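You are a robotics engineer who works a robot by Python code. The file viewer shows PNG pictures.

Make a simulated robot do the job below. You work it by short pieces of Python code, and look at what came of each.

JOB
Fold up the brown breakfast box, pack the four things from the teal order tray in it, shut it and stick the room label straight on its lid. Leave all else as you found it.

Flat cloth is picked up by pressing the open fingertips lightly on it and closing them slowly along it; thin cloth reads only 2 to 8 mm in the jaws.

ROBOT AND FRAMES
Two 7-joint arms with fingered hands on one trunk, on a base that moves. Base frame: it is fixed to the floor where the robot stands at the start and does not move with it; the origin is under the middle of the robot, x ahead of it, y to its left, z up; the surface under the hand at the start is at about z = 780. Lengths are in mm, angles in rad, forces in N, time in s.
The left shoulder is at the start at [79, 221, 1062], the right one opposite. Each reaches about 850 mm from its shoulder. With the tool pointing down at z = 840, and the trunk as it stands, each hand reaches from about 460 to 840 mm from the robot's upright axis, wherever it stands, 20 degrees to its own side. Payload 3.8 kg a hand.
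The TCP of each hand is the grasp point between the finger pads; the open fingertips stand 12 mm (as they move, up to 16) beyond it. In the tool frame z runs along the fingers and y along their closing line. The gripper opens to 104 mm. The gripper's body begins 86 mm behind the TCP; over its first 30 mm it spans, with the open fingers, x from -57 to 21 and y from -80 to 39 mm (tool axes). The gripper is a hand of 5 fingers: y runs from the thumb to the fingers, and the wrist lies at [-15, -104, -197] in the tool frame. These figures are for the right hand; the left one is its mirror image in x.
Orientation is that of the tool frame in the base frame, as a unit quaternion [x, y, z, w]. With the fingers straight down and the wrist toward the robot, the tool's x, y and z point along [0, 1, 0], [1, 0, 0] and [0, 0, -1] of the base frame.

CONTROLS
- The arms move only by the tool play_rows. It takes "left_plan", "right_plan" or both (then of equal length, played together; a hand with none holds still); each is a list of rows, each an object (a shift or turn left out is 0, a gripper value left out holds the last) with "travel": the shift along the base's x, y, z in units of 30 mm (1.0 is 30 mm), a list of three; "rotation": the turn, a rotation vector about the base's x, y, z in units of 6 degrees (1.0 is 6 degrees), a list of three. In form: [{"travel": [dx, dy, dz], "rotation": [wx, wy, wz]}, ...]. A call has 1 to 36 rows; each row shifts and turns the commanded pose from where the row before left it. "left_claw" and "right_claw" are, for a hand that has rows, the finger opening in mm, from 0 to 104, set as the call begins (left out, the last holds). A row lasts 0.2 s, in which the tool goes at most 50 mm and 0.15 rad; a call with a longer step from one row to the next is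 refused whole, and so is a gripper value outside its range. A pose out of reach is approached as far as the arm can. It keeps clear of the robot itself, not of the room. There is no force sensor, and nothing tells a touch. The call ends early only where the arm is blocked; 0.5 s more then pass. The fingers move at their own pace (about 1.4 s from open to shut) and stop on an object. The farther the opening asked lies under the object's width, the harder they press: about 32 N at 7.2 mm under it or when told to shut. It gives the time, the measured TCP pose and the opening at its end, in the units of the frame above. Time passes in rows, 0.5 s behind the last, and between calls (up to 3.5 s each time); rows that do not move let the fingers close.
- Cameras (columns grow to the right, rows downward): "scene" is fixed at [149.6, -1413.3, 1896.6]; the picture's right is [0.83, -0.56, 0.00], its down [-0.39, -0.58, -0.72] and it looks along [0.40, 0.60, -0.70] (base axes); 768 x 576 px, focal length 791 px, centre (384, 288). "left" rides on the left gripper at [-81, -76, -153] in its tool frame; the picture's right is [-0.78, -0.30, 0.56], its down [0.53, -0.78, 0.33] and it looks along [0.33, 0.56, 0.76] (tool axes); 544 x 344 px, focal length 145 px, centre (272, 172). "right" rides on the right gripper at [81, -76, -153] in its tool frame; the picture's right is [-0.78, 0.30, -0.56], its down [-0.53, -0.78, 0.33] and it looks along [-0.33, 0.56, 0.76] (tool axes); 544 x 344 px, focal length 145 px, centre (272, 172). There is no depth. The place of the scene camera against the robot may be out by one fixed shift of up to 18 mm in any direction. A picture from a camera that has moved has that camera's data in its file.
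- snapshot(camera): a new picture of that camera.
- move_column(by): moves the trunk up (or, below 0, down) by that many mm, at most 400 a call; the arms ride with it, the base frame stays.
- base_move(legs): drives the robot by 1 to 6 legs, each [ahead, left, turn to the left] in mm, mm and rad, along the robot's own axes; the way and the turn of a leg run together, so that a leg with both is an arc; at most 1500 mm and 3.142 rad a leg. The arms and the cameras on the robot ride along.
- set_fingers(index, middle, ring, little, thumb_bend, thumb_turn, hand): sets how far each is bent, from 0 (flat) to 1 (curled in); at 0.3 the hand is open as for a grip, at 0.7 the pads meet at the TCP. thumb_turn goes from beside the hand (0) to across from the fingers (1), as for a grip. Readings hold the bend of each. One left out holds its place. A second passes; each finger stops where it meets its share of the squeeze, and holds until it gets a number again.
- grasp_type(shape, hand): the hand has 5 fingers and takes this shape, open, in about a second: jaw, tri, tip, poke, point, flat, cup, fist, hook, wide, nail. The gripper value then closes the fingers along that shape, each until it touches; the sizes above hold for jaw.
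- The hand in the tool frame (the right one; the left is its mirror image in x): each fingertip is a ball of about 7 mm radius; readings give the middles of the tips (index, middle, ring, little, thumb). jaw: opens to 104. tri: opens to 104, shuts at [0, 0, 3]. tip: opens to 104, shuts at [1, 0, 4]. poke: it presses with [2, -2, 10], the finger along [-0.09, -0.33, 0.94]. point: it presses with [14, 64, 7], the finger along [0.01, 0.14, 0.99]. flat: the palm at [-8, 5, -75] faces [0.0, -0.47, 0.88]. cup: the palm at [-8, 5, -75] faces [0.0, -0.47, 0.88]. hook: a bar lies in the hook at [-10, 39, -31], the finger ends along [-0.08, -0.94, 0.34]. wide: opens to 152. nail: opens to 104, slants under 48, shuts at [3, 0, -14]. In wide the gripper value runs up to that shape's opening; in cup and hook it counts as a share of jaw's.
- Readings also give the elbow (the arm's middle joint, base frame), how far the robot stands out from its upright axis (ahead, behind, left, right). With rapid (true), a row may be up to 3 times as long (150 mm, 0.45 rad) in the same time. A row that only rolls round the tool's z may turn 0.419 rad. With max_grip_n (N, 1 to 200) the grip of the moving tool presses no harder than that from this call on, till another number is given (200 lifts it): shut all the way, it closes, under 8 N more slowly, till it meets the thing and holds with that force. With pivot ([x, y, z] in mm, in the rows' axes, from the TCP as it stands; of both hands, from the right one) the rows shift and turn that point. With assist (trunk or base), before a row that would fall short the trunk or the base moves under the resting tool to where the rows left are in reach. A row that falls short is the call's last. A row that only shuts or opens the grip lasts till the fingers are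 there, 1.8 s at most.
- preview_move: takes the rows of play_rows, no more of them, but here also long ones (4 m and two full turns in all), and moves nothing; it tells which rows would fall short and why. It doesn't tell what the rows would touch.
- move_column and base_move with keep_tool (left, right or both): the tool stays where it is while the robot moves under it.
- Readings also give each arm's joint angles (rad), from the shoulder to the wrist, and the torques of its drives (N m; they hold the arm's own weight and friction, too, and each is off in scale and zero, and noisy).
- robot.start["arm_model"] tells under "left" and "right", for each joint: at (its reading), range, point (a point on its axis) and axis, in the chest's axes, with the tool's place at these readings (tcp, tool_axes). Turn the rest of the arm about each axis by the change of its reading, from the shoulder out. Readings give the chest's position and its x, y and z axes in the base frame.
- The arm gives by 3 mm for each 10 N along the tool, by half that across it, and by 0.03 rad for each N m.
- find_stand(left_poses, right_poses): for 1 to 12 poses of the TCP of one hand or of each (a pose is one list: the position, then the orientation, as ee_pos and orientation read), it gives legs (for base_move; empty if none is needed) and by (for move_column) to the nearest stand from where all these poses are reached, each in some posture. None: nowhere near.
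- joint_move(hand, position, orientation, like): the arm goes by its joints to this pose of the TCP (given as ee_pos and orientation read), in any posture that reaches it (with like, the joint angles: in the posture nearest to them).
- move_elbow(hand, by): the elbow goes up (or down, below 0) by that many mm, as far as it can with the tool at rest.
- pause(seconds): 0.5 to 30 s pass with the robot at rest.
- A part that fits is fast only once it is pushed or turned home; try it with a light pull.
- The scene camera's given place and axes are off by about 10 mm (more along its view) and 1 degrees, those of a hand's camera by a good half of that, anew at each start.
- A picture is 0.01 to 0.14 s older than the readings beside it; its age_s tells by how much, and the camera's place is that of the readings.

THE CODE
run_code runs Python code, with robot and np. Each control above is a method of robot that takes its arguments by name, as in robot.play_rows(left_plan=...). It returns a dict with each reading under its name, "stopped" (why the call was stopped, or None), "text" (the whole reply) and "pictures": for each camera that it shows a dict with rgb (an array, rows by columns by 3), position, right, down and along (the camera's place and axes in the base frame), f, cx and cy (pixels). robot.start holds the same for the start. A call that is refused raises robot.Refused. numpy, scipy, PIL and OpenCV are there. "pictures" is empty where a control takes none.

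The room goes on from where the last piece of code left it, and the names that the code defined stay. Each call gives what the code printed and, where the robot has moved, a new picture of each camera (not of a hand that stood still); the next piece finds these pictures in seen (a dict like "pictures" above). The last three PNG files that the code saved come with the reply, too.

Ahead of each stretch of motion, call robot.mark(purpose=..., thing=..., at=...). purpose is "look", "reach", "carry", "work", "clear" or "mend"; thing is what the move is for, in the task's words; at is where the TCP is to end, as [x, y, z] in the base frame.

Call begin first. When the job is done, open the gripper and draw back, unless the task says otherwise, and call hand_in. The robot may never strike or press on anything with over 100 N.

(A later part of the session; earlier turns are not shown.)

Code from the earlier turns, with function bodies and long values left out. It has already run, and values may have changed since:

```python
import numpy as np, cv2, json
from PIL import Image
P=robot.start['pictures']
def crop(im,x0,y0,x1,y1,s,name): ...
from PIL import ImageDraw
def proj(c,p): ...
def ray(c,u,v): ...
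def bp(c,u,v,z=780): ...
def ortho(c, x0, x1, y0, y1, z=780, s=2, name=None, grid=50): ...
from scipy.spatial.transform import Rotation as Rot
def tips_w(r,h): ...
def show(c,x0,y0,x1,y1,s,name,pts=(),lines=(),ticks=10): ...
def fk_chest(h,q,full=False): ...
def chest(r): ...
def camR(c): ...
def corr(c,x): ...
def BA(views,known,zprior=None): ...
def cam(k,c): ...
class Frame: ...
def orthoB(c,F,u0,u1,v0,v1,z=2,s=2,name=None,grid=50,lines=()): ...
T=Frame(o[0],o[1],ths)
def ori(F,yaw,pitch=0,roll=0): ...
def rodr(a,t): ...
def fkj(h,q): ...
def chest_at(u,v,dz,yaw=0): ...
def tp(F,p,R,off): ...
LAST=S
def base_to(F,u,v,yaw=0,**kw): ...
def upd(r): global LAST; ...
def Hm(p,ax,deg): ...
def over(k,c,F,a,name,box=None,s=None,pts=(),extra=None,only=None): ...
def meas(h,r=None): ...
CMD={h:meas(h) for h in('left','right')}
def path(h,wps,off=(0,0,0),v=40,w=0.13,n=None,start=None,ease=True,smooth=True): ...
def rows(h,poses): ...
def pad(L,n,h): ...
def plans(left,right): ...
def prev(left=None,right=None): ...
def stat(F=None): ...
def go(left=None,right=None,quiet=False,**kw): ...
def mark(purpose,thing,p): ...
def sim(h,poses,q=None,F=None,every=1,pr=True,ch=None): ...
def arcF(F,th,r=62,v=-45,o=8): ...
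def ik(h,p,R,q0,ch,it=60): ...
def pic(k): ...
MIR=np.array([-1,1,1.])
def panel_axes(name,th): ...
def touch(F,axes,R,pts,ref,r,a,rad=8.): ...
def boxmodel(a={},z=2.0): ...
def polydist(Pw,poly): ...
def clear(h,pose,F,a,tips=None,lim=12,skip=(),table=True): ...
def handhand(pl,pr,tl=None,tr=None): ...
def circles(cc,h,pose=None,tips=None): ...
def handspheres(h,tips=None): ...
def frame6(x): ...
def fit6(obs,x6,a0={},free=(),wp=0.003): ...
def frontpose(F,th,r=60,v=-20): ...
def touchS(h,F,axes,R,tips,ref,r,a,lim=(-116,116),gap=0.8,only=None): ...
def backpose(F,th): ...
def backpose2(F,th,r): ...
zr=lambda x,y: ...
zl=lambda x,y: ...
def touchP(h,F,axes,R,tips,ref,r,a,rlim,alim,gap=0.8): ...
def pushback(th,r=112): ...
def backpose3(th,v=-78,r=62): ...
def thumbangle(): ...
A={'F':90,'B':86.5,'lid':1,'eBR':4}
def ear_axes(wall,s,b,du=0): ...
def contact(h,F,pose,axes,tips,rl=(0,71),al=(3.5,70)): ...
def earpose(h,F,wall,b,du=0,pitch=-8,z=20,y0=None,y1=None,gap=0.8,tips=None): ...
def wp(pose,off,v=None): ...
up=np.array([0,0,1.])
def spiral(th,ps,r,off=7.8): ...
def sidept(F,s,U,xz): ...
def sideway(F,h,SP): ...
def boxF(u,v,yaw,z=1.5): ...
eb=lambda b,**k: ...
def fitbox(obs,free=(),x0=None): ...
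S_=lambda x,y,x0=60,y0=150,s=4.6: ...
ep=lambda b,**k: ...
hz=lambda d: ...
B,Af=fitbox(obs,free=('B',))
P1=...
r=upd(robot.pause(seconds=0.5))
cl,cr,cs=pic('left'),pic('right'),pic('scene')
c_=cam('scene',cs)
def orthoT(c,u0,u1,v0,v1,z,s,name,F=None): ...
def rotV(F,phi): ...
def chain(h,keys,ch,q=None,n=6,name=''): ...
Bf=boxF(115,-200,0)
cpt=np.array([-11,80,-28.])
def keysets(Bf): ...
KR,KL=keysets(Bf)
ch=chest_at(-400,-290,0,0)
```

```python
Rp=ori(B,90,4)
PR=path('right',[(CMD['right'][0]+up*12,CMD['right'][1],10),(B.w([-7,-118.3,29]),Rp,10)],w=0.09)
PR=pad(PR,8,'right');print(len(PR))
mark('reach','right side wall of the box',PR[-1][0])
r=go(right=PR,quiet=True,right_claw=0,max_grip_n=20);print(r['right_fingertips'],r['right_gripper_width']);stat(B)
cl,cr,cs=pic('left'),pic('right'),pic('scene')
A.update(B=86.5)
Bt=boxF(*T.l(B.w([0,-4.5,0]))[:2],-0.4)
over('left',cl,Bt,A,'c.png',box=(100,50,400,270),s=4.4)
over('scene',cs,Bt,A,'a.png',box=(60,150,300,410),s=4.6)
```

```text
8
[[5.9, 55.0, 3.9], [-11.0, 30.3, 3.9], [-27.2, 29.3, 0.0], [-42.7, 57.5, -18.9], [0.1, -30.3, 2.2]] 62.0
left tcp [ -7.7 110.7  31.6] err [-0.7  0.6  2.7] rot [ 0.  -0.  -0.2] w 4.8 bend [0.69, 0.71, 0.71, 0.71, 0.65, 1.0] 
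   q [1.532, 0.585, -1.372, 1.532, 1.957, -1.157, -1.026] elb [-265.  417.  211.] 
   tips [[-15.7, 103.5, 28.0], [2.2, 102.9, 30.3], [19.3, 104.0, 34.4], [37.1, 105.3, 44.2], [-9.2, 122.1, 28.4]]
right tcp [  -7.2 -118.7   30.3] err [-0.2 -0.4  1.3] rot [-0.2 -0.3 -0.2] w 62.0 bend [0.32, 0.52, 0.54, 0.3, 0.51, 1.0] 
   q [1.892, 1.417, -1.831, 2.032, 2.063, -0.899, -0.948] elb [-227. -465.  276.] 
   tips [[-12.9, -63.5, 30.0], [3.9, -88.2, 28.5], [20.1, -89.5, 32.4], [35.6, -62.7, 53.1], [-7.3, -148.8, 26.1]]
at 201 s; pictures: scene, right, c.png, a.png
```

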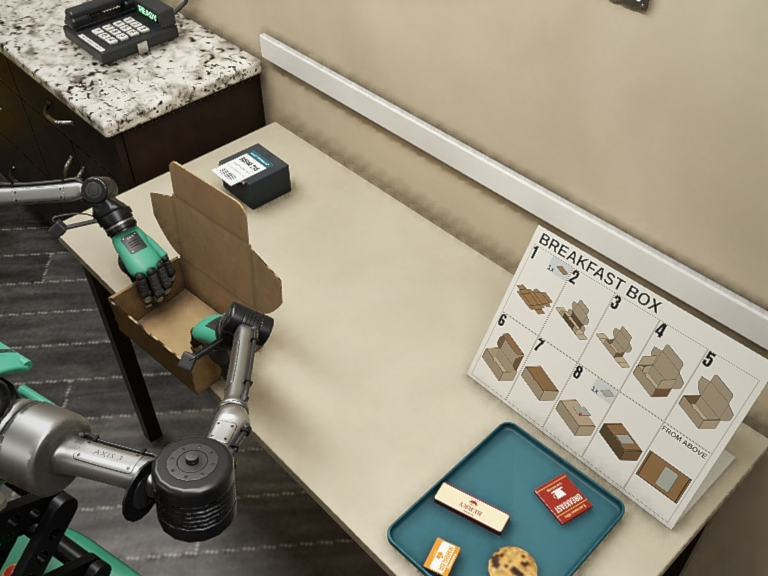

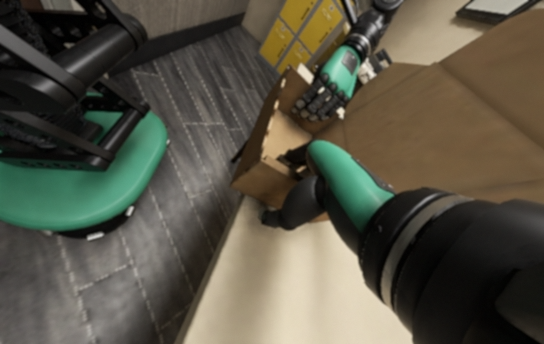

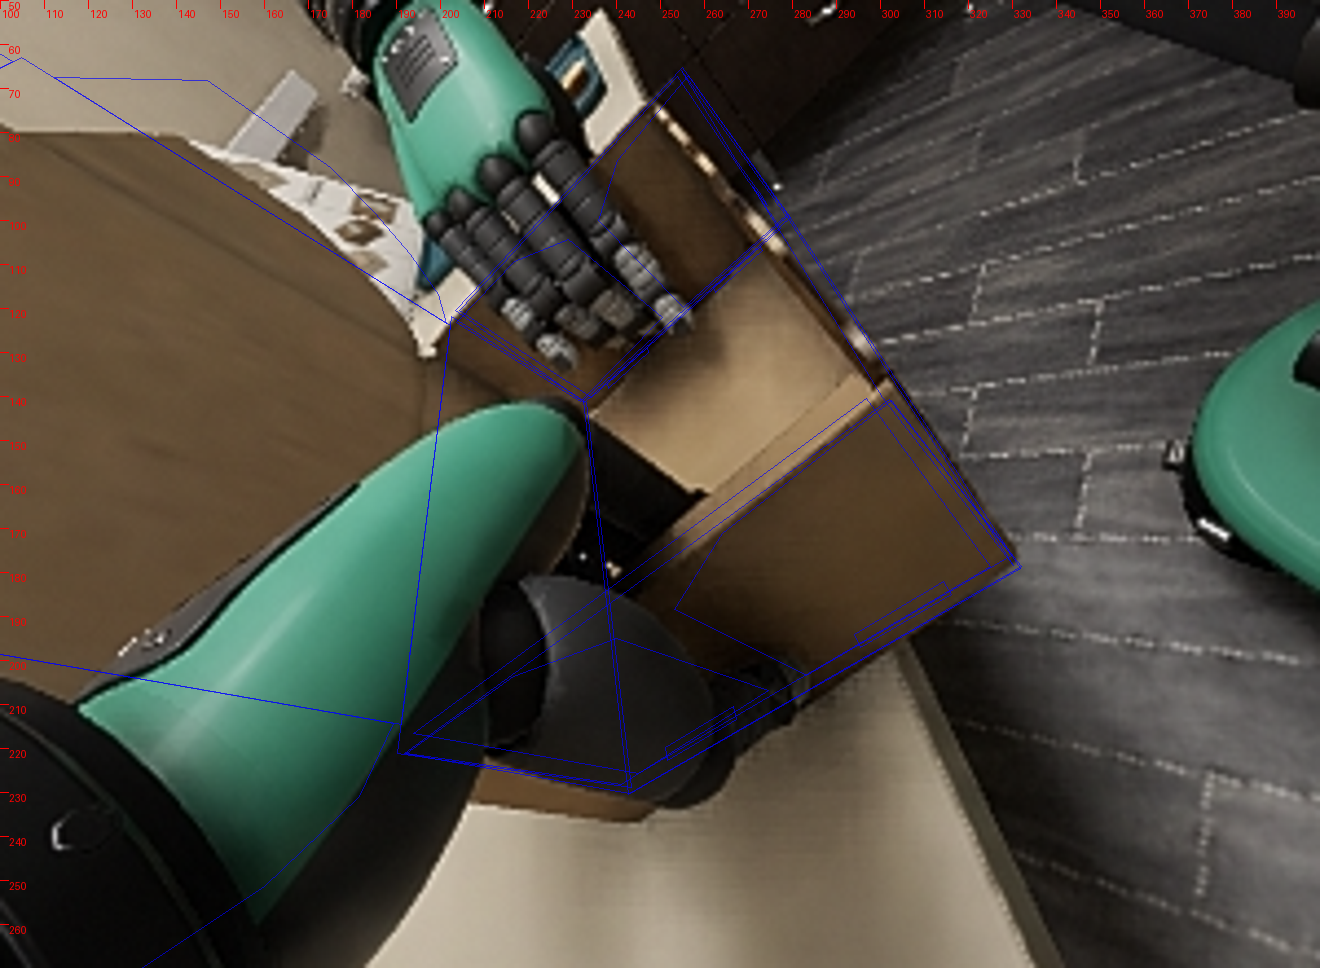

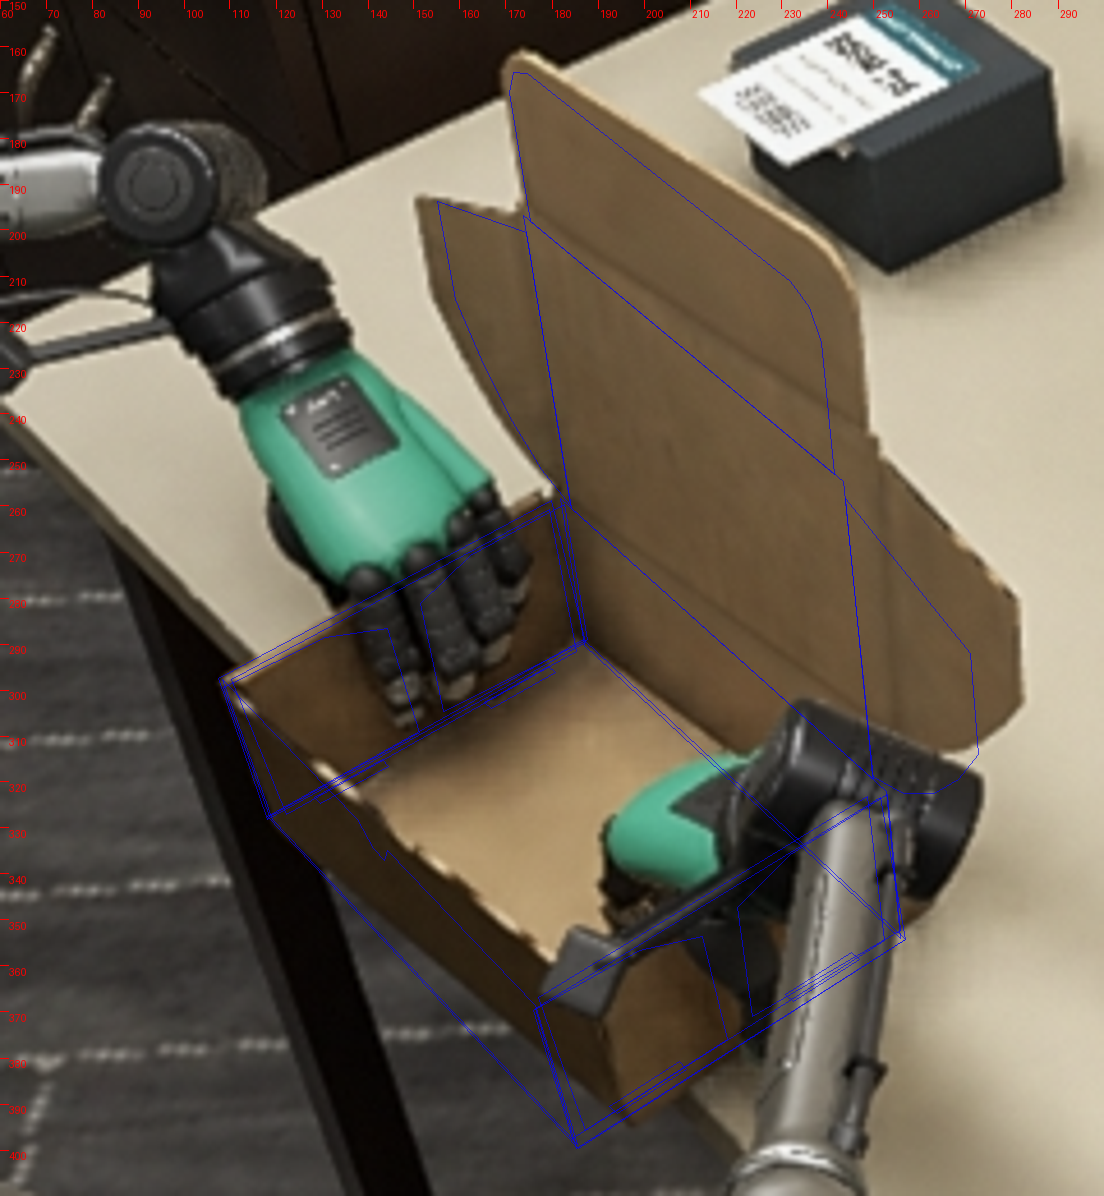

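```python
sn=lambda k:robot.snapshot(camera=k)['pictures'][k]
cl,cr,cs=sn('left'),sn('right'),sn('scene')
def tipsnow(h):
    r=robot.preview_move(**{h+'_plan':[{"travel":[0,0,0]}]});k=[x for x in r if 'fingertips' in x and x.startswith(h)][0];return np.array(r[k])
print(B.l(tipsnow('right')).round(1))
pv_=B.w([-5,111,0]);Rz=Rot.from_euler('z',5.3,degrees=True).as_matrix();c=T.l(pv_+Rz@(Bt.o-pv_));Bq=boxF(c[0],c[1],4.9)
over('left',cl,Bq,A,'c.png',box=(100,50,400,270),s=4.4)
over('scene',cs,Bq,A,'a.png',box=(60,150,300,410),s=4.6)
over('right',cr,Bq,A,'b.png',box=(180,30,450,250),s=5)
```

```text
[[ -13.9  -65.    29.5]
 [   2.9 -107.9   26.5]
 [  19.4 -106.4   29.5]
 [  34.6  -65.2   52.5]
 [  -8.6 -137.6   25.5]]
at 203 s; pictures: scene, right, c.png, a.png, b.png
```

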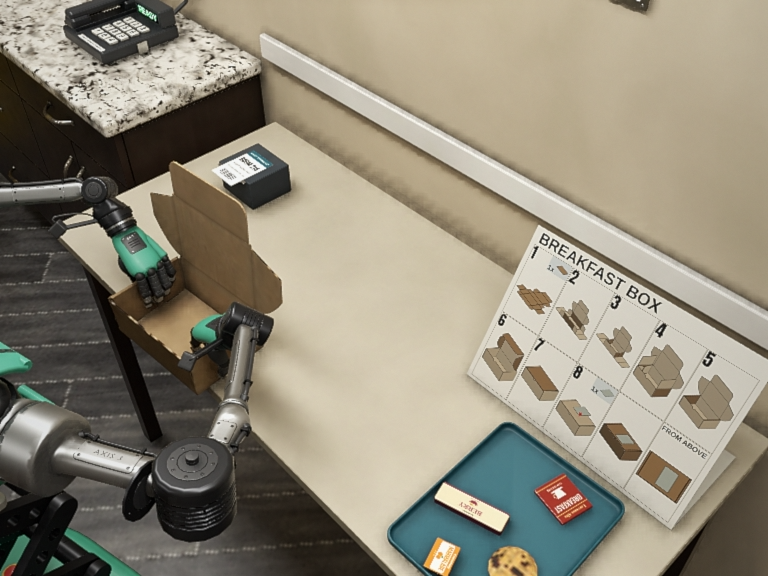

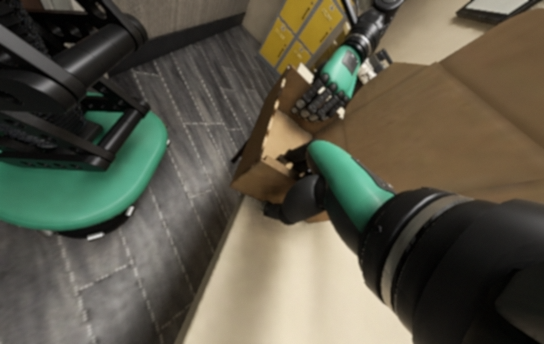

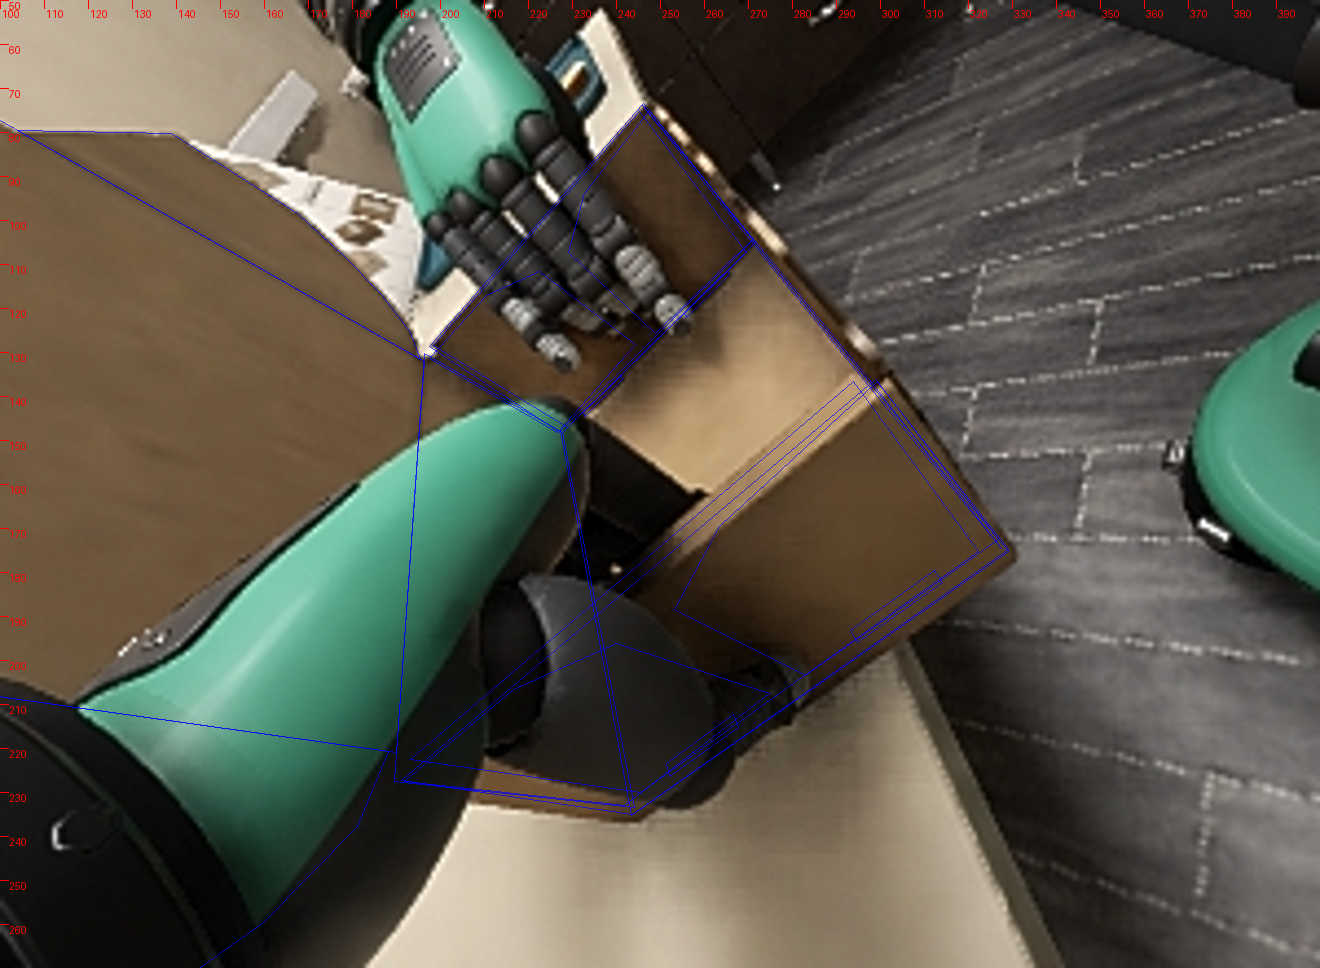

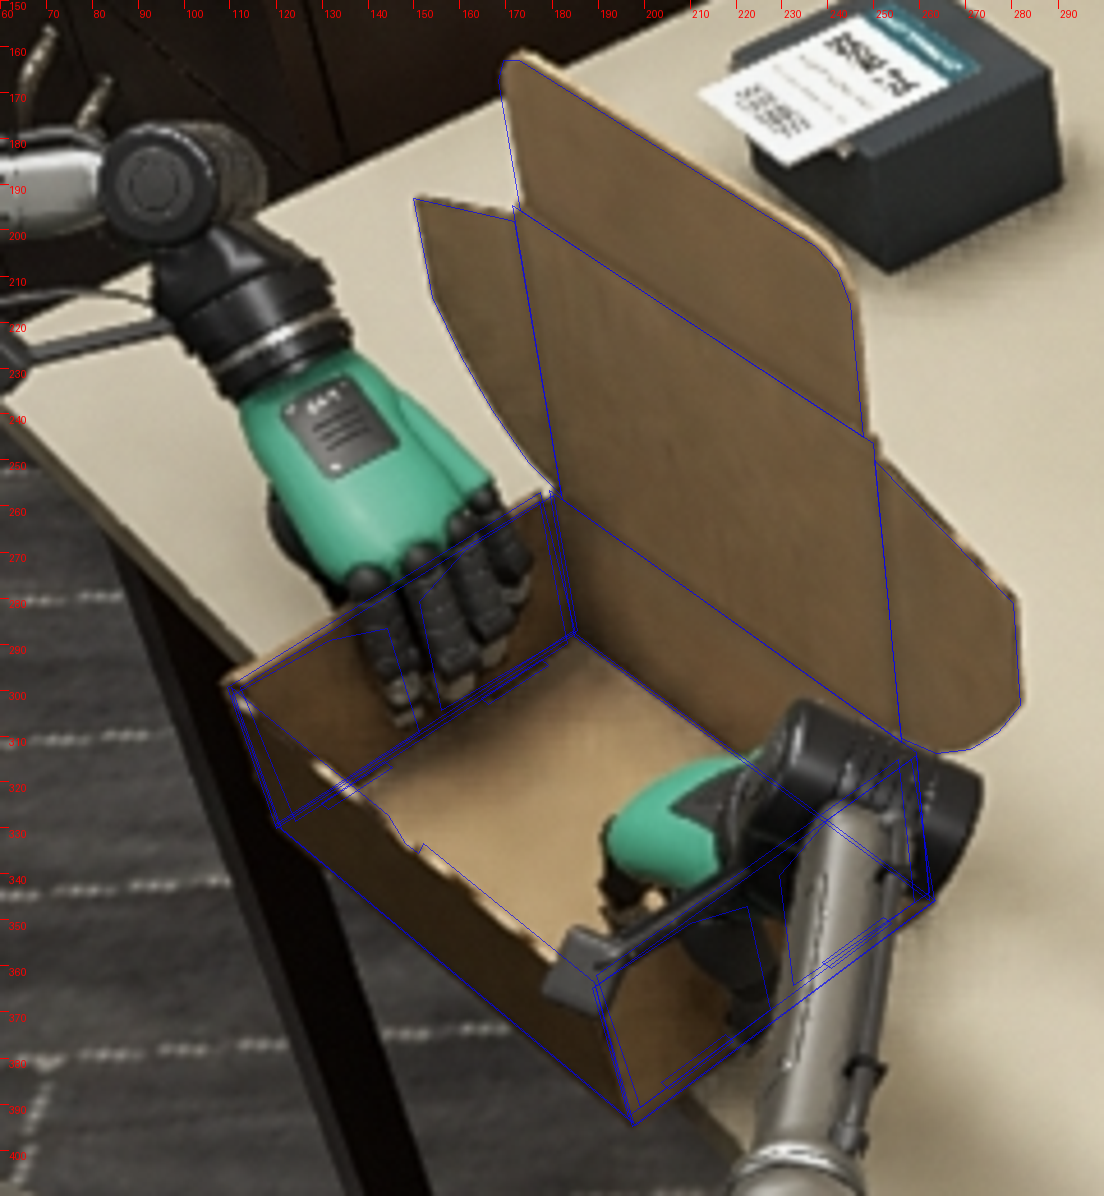

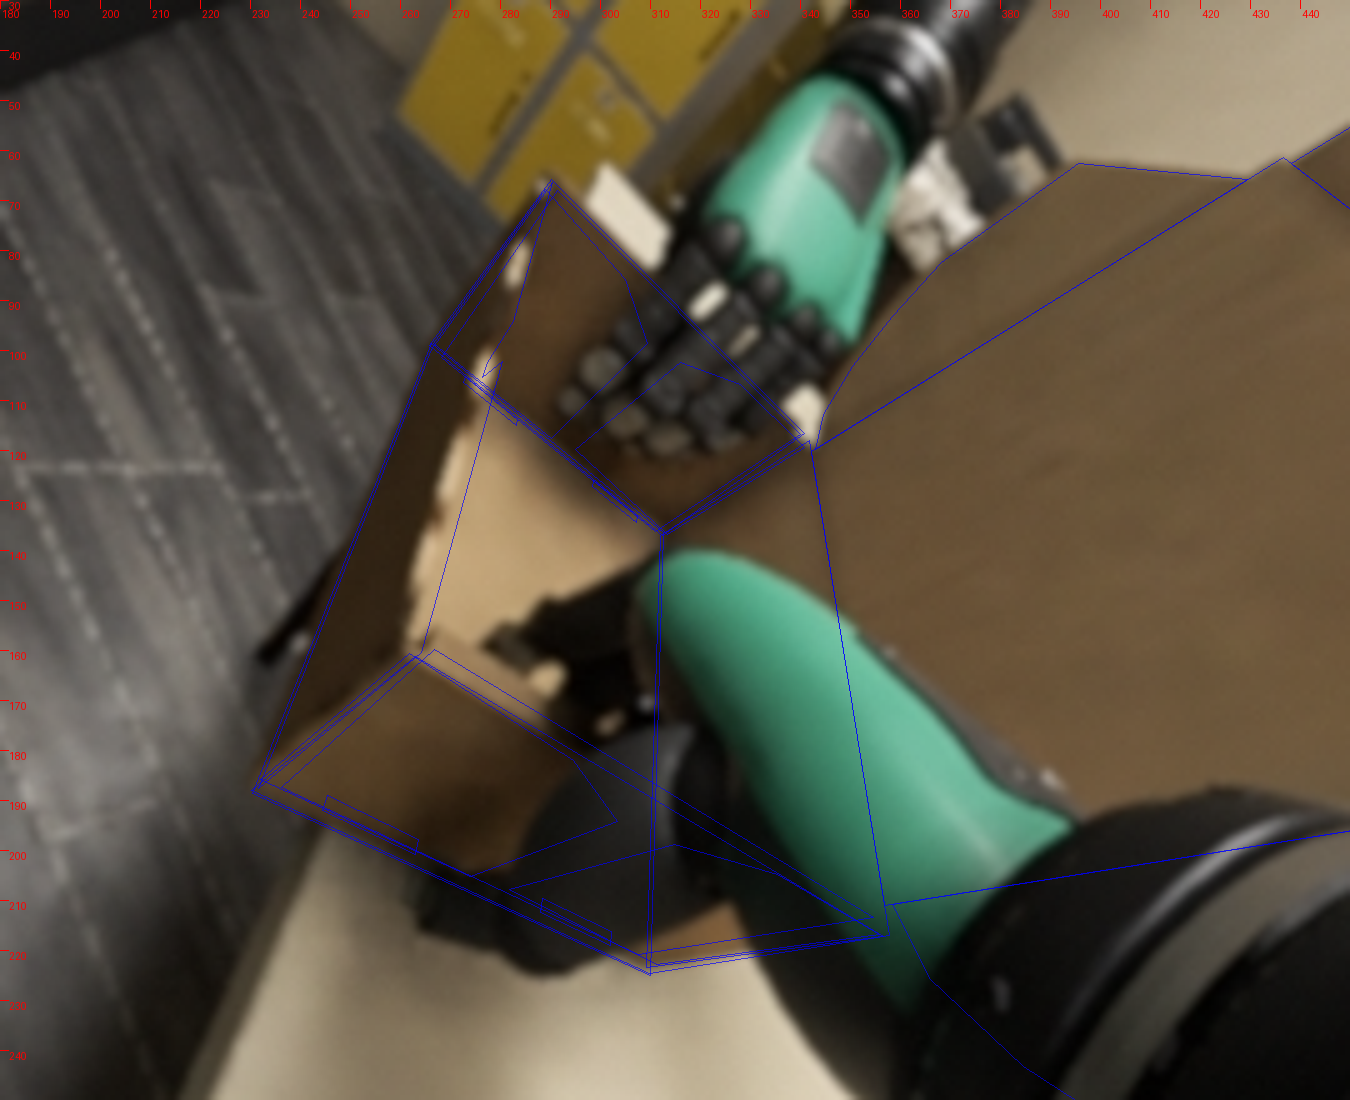

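```python
r=go(right=[CMD['right']],quiet=True,right_claw=0,max_grip_n=200);print(r['time_s'],r['right_fingertips'],r['right_gripper_width']);stat(Bq)
cl,cr,cs=pic('left'),pic('right'),pic('scene')
over('left',cl,Bq,A,'c.png',box=(100,50,400,270),s=4.4)
over('scene',cs,Bq,A,'a.png',box=(60,150,300,410),s=4.6)
```

```text
205.2 [[6.6, 50.1, 4.8], [-10.6, 10.3, 4.2], [-28.0, 23.0, 0.4], [-43.0, 55.8, -18.9], [-0.6, -9.7, 2.9]] 36.0
left tcp [ -7.6 115.3  31.5] err [-0.6  0.6  2.6] rot [ 0.  -0.  -0.2] w 4.9 bend [0.7, 0.71, 0.71, 0.71, 0.65, 1.0] 
   q [1.532, 0.583, -1.372, 1.531, 1.957, -1.157, -1.026] elb [-236.  444.  211.] 
   tips [[-16.2, 108.9, 27.9], [1.6, 106.6, 30.2], [18.1, 107.0, 33.7], [37.0, 107.0, 43.8], [-8.0, 126.8, 28.3]]
right tcp [ -28.4 -113.3   29.9] err [-0.2 -0.7  0.9] rot [-0.4 -0.2 -0.1] w 36.0 bend [0.35, 0.67, 0.58, 0.32, 0.66, 1.0] 
   q [1.892, 1.415, -1.831, 2.03, 2.063, -0.899, -0.948] elb [-279. -437.  276.] 
   tips [[-30.2, -62.6, 28.3], [-16.8, -103.8, 26.4], [1.6, -93.0, 31.1], [19.4, -63.1, 52.5], [-28.7, -122.8, 26.4]]
at 205 s; pictures: scene, right, c.png, a.png
```

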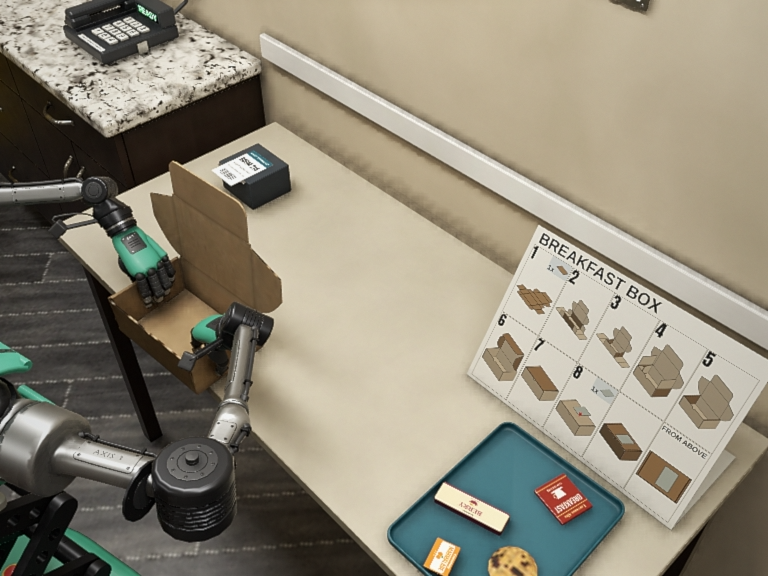

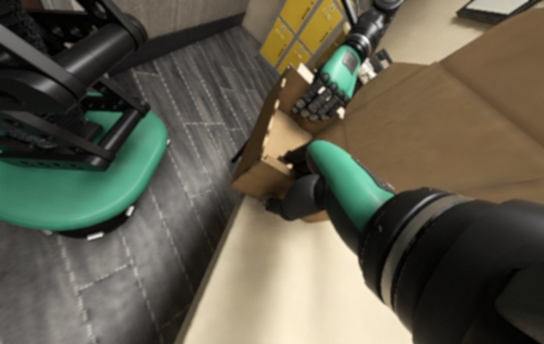

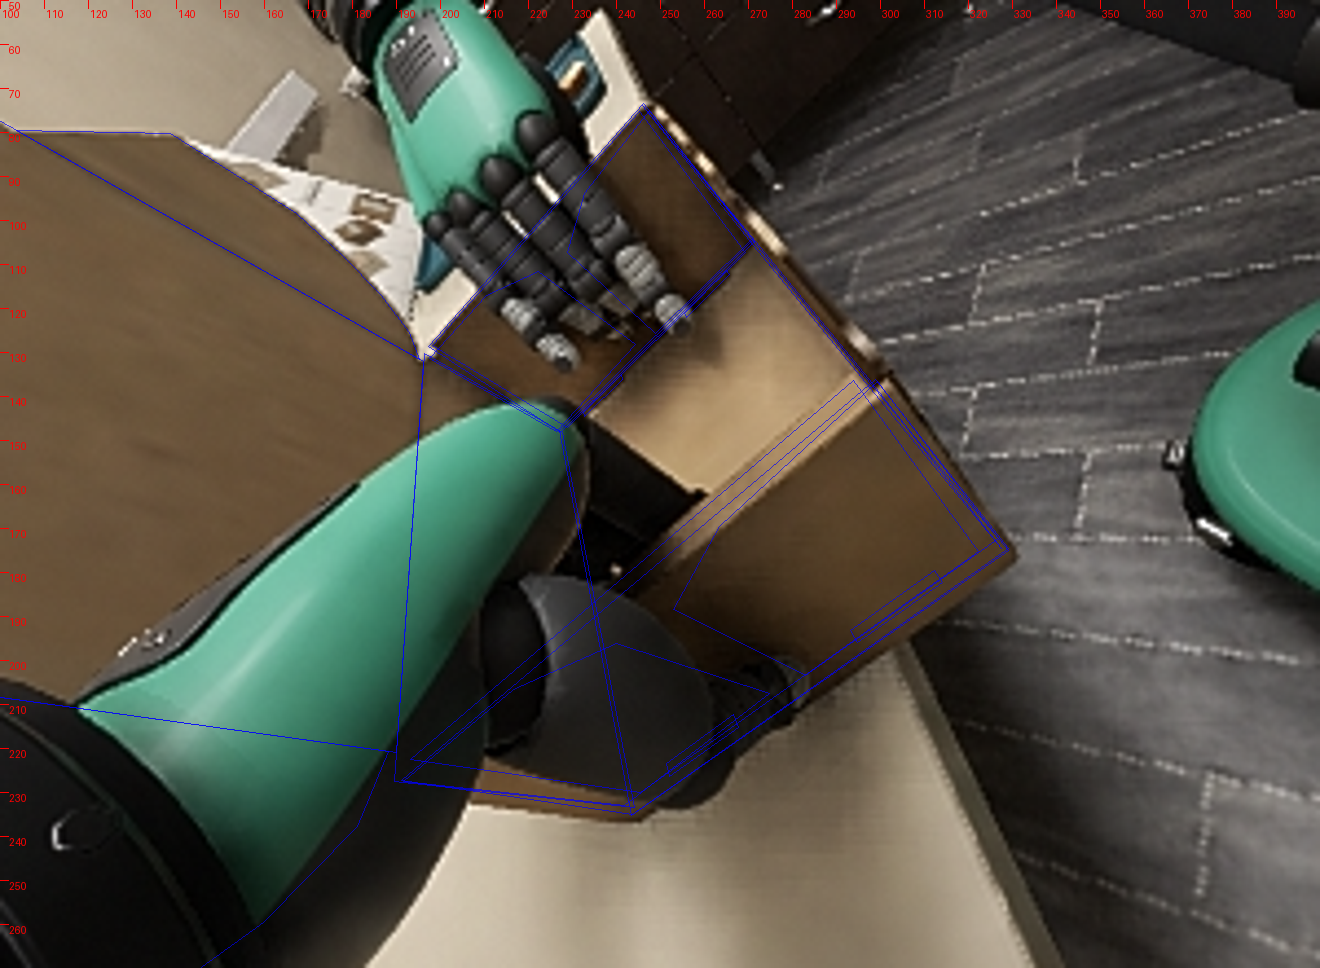

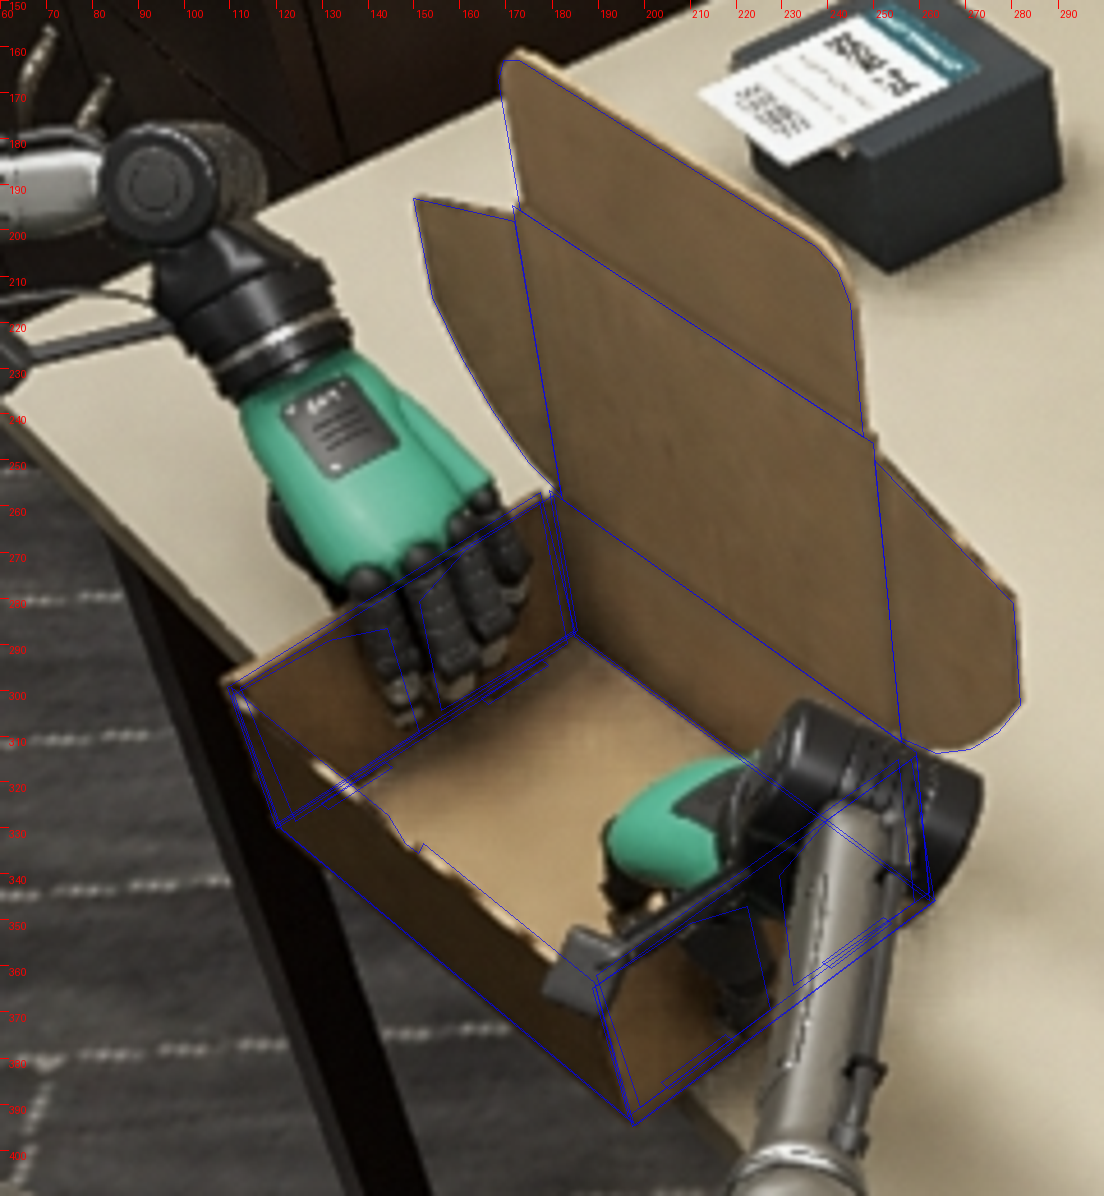

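```python
def carry(B0,B1,lift=4,v=24):
    n=int(np.ceil(np.linalg.norm(B1.o-B0.o)/v))+2
    wt=np.ones(n);wt[0]=wt[-1]=0.3;wt[1]=wt[-2]=0.7;s=np.r_[0,np.cumsum(wt)/wt.sum(),1]
    hz=np.r_[lift,np.full(n-1,lift),lift*0.6,0];out={'left':[],'right':[]}
    for si,z in zip(s,hz):
        Rz=Rot.from_euler('z',(B1.th-B0.th)*si).as_matrix();oc=B0.o+(B1.o-B0.o)*si+up*z
        for h in out: out[h].append((oc+Rz@(CMD[h][0]-B0.o),Rz@CMD[h][1]))
    return out['left'],out['right']
Bf=boxF(120,-180,0)
PL,PR=carry(Bq,Bf);print(len(PL))
pv=robot.preview_move(**plans(PL,PR));assert 'every row is in reach' in pv['text'],pv['text']
mark('carry','breakfast box',PR[-1][0])
r=go(left=PL,right=PR,quiet=True);B=Bf;stat(B)
cl,cr,cs=pic('left'),pic('right'),pic('scene')
over('left',cl,B,A,'c.png',box=(100,50,400,270),s=4.4)
over('scene',cs,B,A,'a.png',box=(170,170,410,440),s=4.4)
over('right',cr,B,A,'b.png',box=(180,30,450,250),s=5)
```

```text
13
left tcp [ -3.9 116.7  30.3] err [3.1 1.9 1.4] rot [ 0.  -0.1  0.2] w 5.0 bend [0.7, 0.71, 0.71, 0.71, 0.65, 1.0] 
   q [1.635, -0.232, -1.417, 0.559, 2.023, -1.234, -1.26] elb [-274.  384.  239.] 
   tips [[-11.2, 110.9, 27.1], [5.8, 109.1, 29.3], [21.9, 108.5, 32.6], [40.7, 108.6, 42.7], [-4.9, 127.9, 27.1]]
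right tcp [ -30.4 -114.6   33.4] err [-2.1 -2.   4.4] rot [-0.1 -0.6  0.6] w 0.1 bend [0.64, 0.6, 0.62, 0.34, 0.32, 1.0] 
   q [1.813, 1.524, -1.74, 1.545, 2.293, -1.211, -1.429] elb [-348. -287.  277.] 
   tips [[-33.9, -97.3, 32.5], [-16.8, -101.4, 25.1], [-1.6, -100.4, 34.7], [16.2, -64.3, 55.5], [-29.3, -118.3, 29.5]]
at 208 s; pictures: scene, right, left, c.png, a.png, b.png
```

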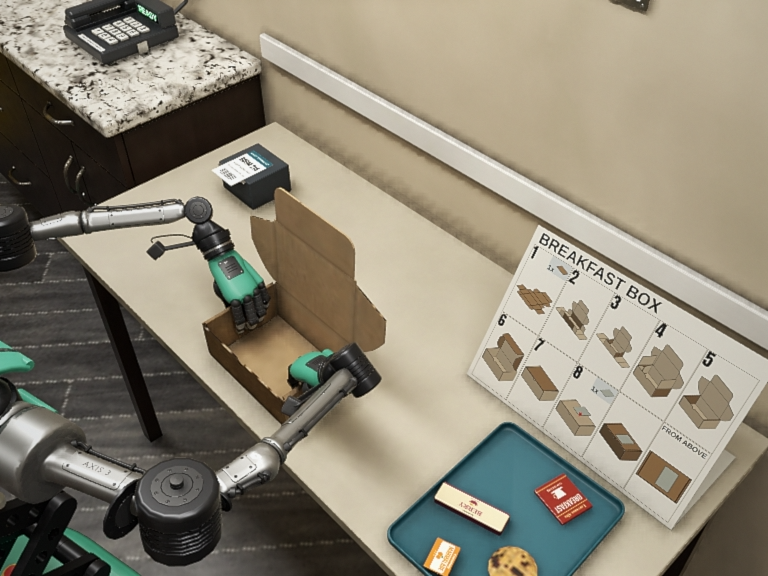

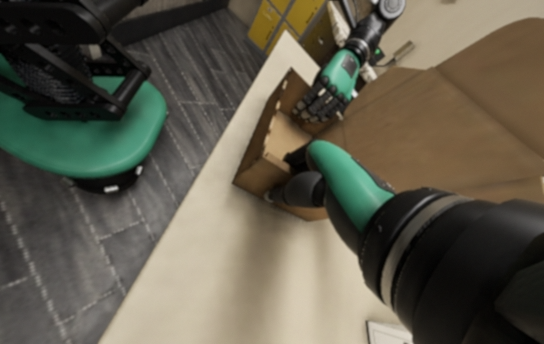

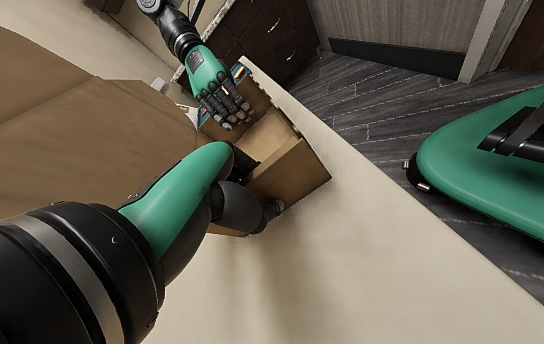

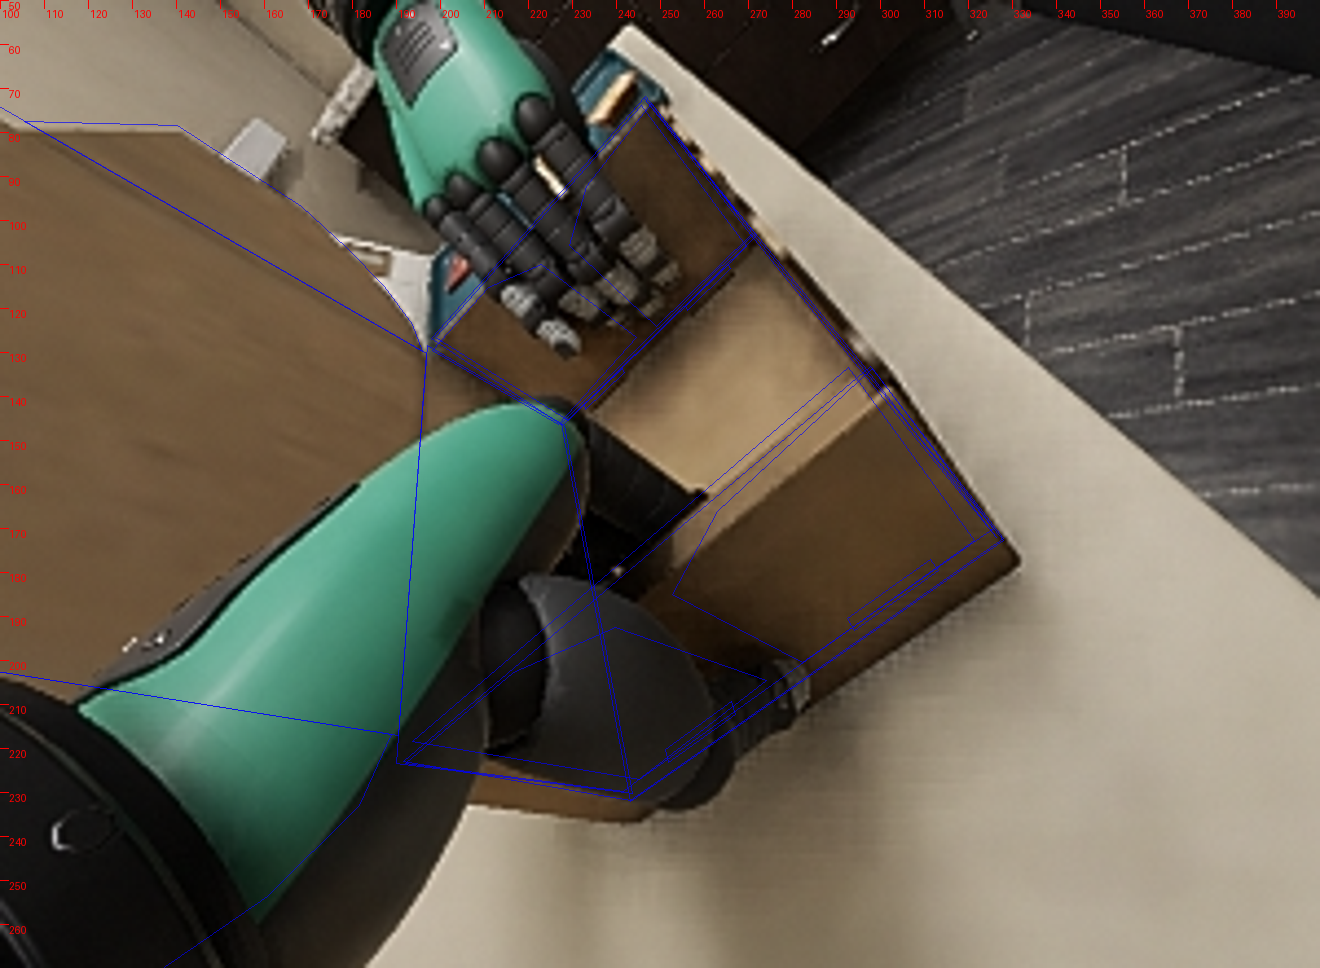

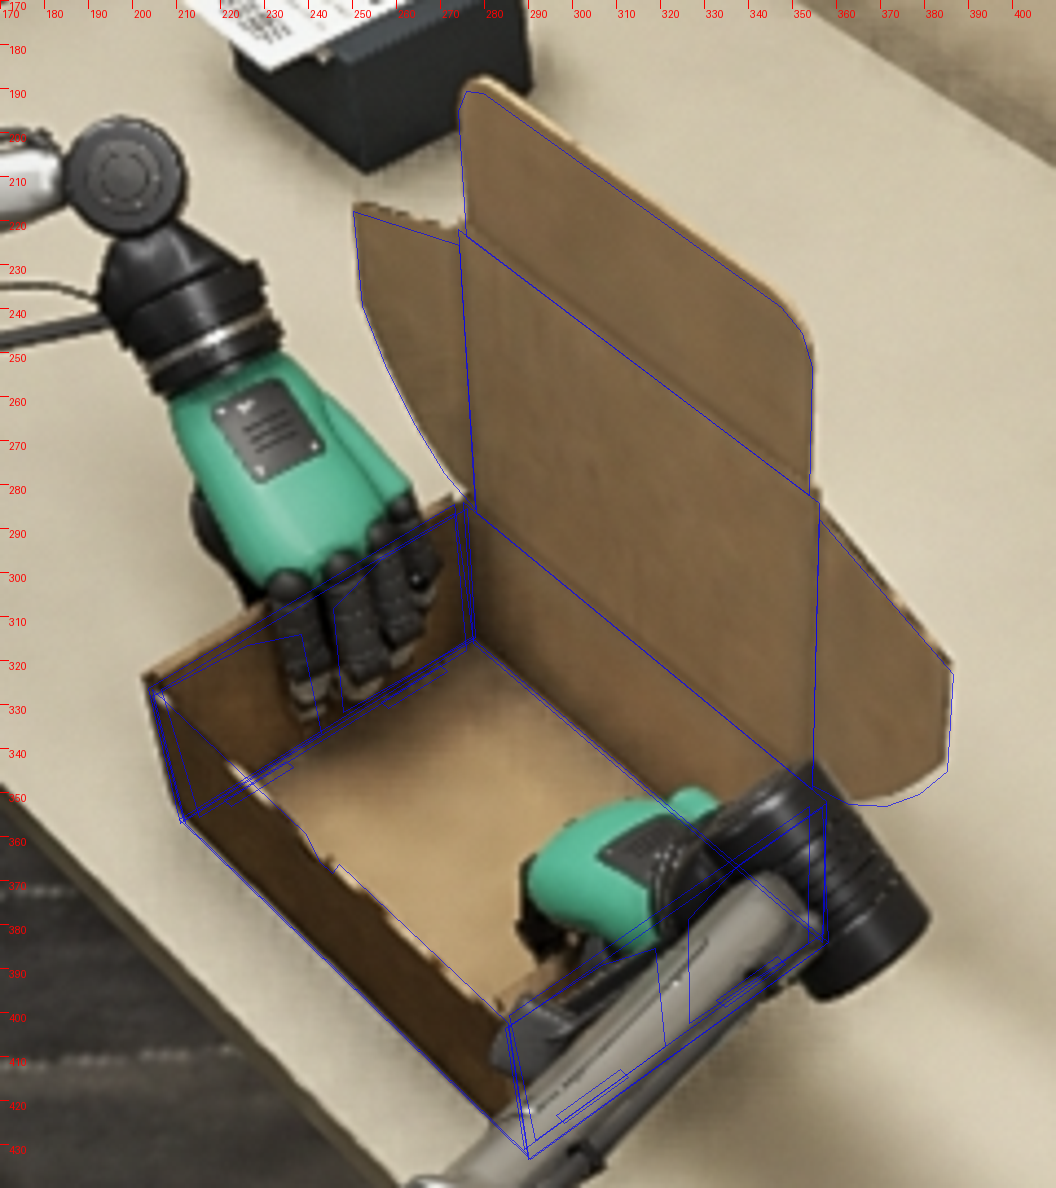

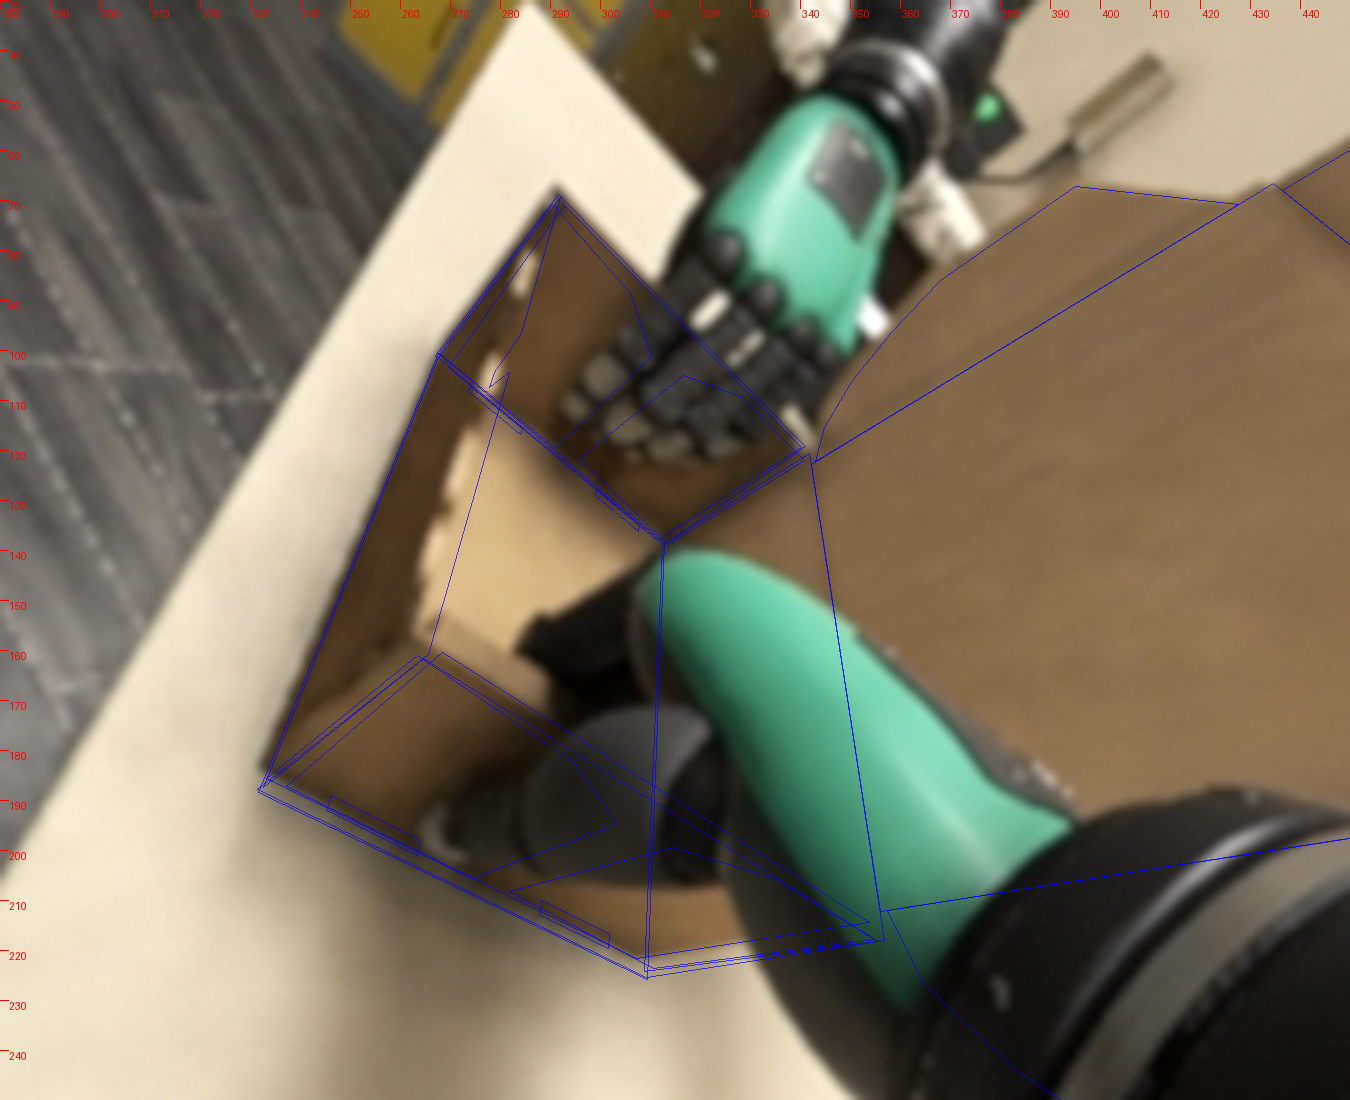

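```python
pl,RL=CMD['left'];pr,RR=CMD['right']
def lift(h,wps,nhold=2,**k):
    p,R=CMD[h];return [(p+up*0.5*(i+1),R) for i in range(nhold)]+path(h,wps,start=(p+up*0.5*nhold,R),**k)
PL=lift('left',[(pl+up*80,RL,35),(pl+up*102+B.R[:,1]*22-B.R[:,0]*14,ori(B,-84,6),35),(T.w([60,20,135]),ori(T,-70,8),40)],nhold=3)
PR=lift('right',[(pr+up*80,RR,35),(pr+up*108-B.R[:,1]*10,ori(B,84,0),30)],nhold=3)
print(len(PL),len(PR))
for p in PL[3:]: print(B.l(p[0]).round(),clear('left',p,B,A,np.array([[-6,30,3],[11,30,4],[28,30,0],[43,30,-14],[0,-30,2.]]),lim=10))
pv=robot.preview_move(**plans(PL,PR));assert 'every row is in reach' in pv['text'],pv['text']
mark('clear','breakfast box',PR[-1][0])
r=go(left=PL,right=PR,quiet=True,left_claw=48,right_claw=62)
print(r['left_fingertips'],r['right_fingertips'])
cs=pic('scene');over('scene',cs,B,A,'a.png',box=(170,170,410,440),s=4.4)
over('left',pic('left'),B,A,'c.png',box=(100,0,400,220),s=4.4)
over('right',pic('right'),B,A,'b.png',box=(180,30,450,250),s=5)
```

```text
10 8
[ -7. 115.  52.] 
[ -7. 115.  87.] 
[ -7. 115. 111.] 
[-15. 127. 127.] 
[-28. 148. 132.] 
[-48. 180. 133.] 
[-60. 200. 134.] 
[[-5.8, 30.5, 3.8], [11.1, 31.0, 3.3], [27.9, 30.8, 1.1], [42.5, 32.6, -12.5], [-0.3, -32.4, 3.5]] [[5.3, 38.9, 3.9], [-10.7, 38.1, 3.9], [-28.2, 39.3, -0.8], [-42.1, 41.3, -11.9], [-0.4, -38.9, 2.6]]
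at 214 s; pictures: scene, right, left, a.png, c.png, b.png
```

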